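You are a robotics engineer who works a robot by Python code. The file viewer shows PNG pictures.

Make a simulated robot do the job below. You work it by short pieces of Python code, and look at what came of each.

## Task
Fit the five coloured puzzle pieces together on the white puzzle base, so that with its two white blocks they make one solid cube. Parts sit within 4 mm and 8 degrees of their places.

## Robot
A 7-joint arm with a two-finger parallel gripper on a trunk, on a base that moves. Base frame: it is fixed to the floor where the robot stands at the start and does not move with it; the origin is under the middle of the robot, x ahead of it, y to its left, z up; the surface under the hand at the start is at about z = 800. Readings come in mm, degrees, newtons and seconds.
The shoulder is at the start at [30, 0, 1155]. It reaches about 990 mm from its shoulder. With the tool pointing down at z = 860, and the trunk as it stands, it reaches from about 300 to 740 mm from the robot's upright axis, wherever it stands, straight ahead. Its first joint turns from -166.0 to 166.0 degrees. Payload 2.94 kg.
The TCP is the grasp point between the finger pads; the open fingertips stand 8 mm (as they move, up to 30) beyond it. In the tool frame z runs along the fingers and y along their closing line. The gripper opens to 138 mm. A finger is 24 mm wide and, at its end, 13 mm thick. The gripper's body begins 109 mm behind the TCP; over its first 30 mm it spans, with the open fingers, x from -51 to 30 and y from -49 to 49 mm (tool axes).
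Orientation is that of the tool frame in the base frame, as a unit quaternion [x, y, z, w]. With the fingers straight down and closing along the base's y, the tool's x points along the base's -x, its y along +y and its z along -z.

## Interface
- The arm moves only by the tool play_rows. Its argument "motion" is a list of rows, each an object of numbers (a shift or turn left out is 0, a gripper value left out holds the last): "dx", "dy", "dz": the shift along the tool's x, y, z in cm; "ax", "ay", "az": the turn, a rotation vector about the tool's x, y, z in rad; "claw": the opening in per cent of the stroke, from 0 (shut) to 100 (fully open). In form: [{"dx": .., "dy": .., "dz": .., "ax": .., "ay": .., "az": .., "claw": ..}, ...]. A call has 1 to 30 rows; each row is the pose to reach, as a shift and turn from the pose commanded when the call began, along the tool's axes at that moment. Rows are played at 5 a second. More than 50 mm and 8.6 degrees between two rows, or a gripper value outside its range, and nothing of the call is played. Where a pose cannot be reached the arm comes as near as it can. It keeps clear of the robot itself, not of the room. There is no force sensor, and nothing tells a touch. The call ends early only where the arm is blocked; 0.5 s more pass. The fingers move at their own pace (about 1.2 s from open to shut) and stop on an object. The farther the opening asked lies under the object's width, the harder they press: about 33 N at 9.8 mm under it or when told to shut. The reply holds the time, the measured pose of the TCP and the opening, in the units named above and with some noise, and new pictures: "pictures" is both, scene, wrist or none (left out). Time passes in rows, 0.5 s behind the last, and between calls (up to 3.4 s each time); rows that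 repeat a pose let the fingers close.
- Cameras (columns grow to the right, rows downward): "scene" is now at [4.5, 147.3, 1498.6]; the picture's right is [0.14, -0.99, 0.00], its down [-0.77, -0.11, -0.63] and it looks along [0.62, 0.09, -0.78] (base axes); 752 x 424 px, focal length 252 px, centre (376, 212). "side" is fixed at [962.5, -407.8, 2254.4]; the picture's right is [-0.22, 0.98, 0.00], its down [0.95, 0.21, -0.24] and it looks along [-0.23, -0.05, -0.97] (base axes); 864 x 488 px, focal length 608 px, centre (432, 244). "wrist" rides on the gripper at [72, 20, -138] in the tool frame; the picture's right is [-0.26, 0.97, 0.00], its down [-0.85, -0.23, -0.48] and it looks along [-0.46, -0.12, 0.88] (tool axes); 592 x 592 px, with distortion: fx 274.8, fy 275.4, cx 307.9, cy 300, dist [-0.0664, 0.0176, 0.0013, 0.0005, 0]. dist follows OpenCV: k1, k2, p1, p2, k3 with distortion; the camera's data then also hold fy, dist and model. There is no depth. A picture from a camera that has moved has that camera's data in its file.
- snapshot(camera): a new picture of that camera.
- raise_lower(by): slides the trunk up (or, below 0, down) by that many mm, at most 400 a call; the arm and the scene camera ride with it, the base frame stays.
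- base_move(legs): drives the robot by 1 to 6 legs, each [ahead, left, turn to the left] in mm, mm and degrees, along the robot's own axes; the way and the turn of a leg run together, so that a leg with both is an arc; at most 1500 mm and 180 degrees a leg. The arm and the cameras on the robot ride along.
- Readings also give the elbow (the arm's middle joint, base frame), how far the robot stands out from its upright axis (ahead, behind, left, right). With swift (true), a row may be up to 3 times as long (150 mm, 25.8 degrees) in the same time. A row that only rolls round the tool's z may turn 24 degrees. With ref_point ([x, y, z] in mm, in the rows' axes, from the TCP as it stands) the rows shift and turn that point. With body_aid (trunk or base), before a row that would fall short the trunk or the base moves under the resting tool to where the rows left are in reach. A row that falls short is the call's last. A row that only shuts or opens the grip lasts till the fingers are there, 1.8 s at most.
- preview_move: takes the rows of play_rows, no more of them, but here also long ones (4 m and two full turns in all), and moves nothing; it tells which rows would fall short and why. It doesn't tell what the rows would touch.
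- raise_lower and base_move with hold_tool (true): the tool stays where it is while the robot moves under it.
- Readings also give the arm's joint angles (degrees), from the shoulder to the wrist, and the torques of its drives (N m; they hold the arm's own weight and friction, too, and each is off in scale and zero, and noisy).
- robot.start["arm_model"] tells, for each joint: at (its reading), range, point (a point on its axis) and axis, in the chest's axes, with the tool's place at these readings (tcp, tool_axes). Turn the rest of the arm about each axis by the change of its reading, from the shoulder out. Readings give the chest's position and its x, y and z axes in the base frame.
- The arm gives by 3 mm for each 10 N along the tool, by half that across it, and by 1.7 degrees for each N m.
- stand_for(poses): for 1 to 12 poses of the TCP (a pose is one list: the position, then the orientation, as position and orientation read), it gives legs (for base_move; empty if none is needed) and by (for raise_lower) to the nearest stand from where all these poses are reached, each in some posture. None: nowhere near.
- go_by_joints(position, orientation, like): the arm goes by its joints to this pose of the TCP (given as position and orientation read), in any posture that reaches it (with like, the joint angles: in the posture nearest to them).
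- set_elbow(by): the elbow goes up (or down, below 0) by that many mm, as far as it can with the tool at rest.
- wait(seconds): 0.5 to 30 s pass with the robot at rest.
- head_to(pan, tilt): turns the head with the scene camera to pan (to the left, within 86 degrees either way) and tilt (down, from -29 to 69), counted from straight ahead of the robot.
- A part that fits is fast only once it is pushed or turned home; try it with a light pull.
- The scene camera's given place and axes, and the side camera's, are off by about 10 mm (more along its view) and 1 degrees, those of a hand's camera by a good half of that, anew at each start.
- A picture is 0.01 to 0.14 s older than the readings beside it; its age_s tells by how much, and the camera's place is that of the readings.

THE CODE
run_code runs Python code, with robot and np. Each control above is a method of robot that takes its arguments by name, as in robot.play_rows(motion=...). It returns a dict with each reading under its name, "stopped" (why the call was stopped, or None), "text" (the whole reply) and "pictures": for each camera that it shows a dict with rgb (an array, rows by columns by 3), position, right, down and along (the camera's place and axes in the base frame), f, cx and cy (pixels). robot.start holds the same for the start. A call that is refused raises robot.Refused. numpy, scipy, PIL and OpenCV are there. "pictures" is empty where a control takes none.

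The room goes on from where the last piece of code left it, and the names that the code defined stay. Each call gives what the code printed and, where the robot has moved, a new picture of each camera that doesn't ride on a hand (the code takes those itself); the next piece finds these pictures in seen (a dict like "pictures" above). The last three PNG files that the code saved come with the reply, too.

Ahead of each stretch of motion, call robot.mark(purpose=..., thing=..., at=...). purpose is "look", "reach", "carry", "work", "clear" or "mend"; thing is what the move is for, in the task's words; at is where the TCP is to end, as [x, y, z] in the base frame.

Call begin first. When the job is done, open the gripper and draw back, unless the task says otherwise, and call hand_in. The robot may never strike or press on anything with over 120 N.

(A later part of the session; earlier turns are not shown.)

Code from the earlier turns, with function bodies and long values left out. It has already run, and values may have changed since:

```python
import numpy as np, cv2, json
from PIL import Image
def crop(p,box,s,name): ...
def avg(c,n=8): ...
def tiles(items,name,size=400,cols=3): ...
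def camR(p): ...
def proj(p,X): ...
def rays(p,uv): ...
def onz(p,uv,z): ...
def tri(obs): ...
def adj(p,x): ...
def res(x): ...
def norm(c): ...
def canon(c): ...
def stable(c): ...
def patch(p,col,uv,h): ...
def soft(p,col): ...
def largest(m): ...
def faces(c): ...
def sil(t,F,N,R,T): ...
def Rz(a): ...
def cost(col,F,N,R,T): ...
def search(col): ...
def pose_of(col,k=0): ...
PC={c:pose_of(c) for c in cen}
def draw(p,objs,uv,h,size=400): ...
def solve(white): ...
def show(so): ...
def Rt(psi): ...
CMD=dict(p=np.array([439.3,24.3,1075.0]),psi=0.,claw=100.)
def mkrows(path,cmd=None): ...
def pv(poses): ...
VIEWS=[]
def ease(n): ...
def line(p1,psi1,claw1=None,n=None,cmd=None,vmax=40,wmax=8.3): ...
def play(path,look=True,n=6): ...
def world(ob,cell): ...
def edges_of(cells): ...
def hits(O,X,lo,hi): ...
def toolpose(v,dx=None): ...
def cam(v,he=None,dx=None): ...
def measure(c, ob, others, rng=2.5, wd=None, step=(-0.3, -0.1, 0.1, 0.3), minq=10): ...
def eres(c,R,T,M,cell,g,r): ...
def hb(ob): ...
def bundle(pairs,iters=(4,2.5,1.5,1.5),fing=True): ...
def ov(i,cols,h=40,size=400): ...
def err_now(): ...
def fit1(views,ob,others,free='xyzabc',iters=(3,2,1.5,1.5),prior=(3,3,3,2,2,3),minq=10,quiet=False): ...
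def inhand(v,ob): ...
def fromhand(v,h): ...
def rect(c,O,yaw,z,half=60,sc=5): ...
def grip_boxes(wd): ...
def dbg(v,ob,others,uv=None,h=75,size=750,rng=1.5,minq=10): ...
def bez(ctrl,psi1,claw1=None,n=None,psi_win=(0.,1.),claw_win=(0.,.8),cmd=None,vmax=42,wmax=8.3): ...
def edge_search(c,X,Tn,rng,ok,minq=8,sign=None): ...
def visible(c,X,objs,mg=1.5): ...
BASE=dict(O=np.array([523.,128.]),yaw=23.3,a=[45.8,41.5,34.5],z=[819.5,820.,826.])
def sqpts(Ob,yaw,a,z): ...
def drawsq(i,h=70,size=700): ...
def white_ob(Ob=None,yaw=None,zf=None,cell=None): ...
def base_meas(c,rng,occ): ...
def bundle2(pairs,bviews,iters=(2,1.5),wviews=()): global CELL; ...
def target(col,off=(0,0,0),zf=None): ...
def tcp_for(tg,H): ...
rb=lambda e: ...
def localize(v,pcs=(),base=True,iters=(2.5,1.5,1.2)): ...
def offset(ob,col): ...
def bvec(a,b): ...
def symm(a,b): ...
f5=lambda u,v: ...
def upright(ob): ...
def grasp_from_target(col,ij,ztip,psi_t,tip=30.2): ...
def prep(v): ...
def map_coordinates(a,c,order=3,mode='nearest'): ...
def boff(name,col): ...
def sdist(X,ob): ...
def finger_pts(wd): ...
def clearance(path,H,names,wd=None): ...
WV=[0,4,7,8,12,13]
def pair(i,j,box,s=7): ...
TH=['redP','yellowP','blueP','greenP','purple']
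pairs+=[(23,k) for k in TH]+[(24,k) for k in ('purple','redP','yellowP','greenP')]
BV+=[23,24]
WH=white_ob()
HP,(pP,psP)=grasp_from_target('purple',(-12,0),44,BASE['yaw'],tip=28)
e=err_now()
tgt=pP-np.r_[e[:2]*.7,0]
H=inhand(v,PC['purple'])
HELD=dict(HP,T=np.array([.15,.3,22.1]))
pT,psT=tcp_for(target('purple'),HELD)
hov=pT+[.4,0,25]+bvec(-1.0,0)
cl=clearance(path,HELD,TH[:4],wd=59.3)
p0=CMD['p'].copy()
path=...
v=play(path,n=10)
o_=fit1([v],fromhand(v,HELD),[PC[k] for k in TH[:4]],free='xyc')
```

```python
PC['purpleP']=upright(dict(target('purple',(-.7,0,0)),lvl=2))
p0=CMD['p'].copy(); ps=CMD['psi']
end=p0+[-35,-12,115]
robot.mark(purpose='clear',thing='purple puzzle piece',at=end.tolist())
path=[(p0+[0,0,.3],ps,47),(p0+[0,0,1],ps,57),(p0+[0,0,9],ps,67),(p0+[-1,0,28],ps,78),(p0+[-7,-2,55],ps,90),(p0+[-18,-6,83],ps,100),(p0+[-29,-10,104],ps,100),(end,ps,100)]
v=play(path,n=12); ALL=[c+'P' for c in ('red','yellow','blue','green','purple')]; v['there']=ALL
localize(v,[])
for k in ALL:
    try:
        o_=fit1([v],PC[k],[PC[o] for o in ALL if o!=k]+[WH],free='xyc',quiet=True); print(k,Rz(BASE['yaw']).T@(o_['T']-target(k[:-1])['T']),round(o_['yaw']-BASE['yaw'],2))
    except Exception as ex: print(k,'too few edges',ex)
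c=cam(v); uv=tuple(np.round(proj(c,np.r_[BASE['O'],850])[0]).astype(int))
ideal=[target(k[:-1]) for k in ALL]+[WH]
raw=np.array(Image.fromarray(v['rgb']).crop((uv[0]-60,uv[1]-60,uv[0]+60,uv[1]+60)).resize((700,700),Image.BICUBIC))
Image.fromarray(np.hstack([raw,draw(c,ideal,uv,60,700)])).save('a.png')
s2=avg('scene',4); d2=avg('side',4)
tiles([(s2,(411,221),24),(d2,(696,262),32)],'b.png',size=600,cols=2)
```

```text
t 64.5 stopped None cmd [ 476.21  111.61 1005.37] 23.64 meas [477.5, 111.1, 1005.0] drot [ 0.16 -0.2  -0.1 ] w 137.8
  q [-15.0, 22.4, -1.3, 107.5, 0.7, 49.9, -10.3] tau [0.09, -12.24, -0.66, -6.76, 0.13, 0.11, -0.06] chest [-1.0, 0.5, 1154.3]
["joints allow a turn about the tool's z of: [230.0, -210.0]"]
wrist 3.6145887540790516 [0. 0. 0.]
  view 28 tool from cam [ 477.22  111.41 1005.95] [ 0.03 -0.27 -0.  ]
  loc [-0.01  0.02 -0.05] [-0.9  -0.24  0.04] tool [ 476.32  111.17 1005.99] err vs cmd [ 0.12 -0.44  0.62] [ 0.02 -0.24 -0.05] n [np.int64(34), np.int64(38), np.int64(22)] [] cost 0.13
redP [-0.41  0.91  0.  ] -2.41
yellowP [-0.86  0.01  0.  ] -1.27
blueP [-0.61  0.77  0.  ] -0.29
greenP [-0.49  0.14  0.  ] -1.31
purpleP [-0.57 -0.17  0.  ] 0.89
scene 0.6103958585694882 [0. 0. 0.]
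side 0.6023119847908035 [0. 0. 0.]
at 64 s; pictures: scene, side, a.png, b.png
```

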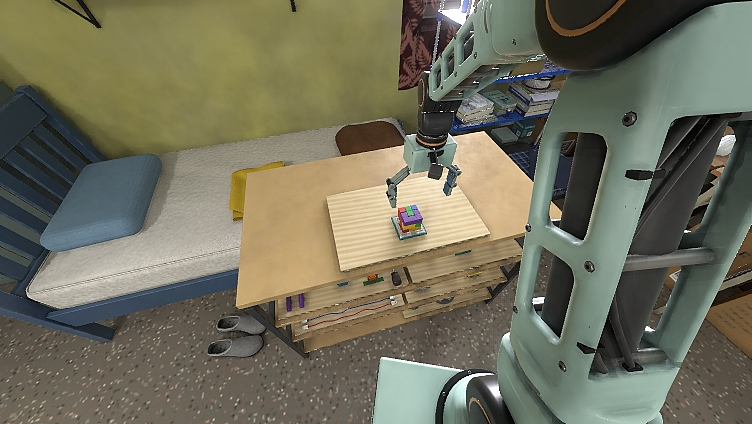

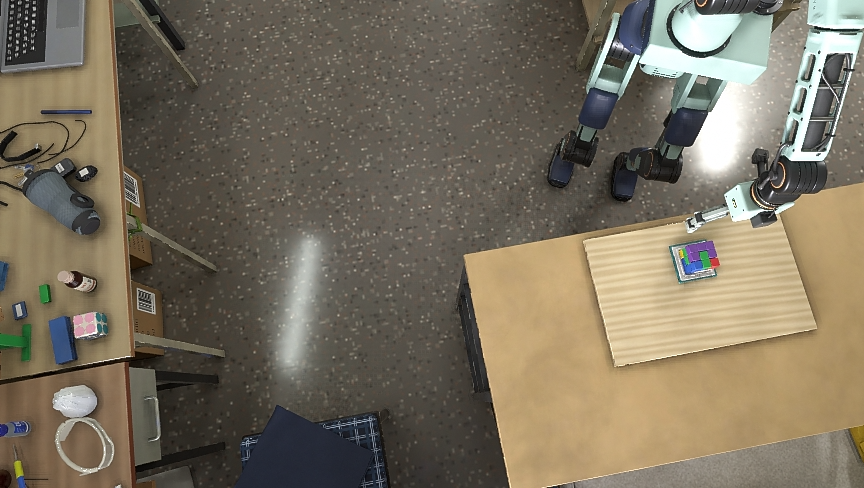

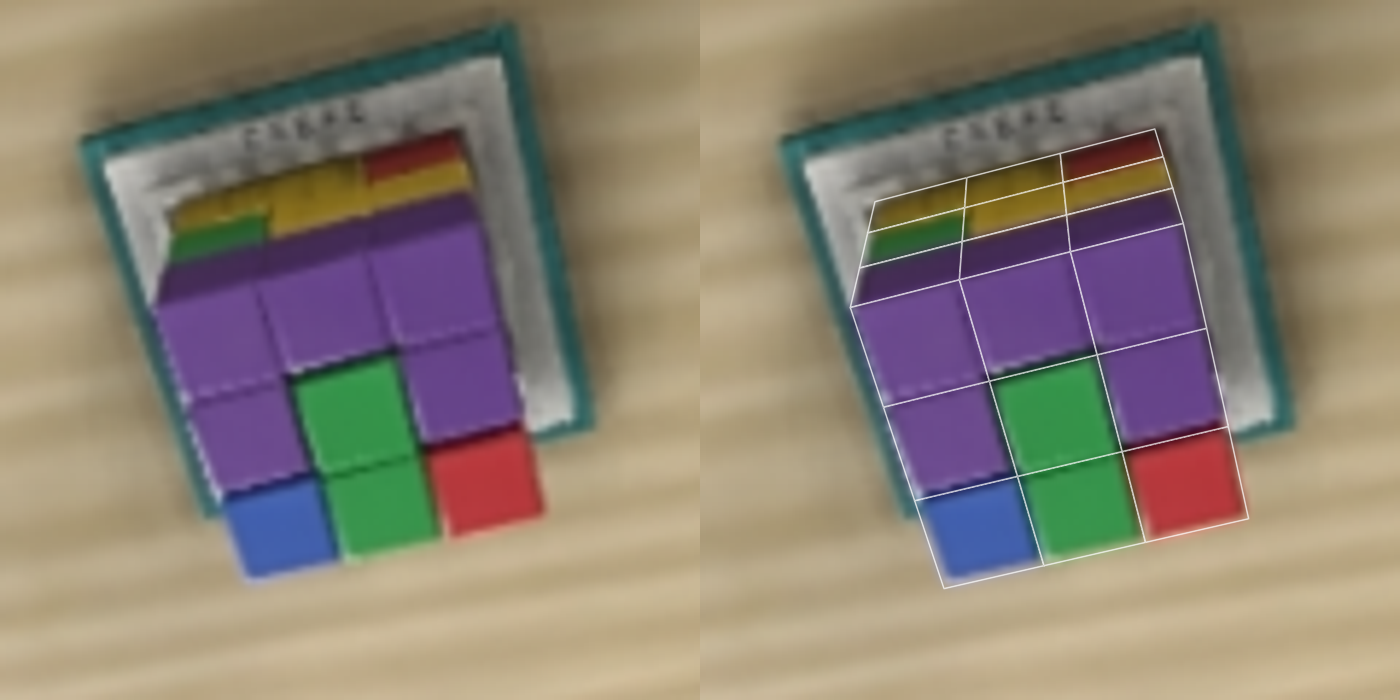

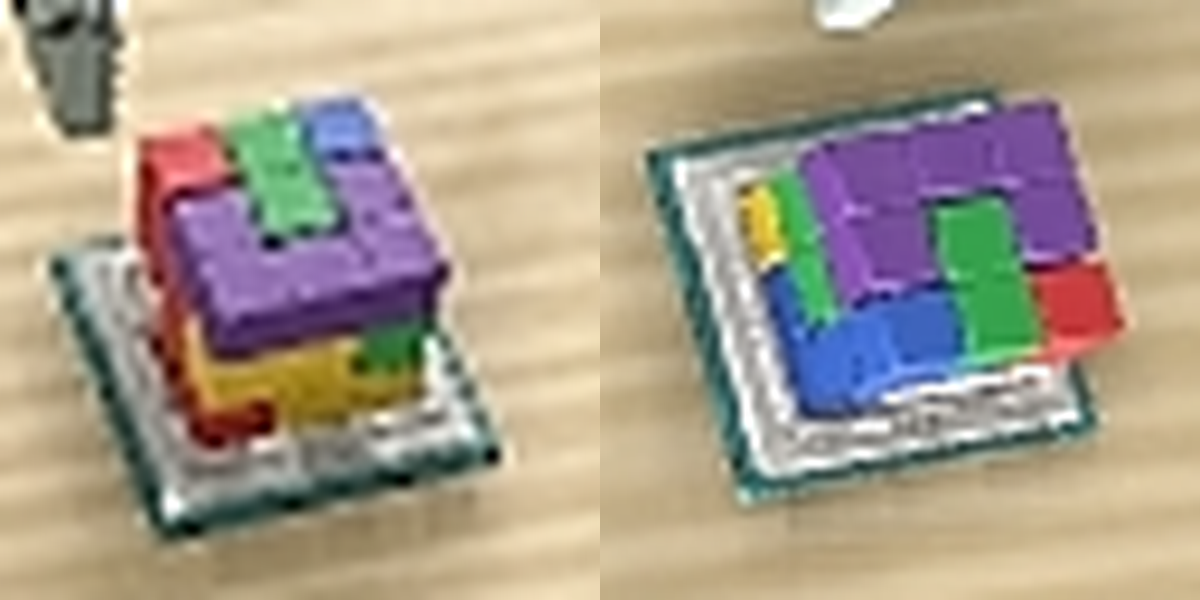

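Request:
hand_in()

```text
Handed in.
```

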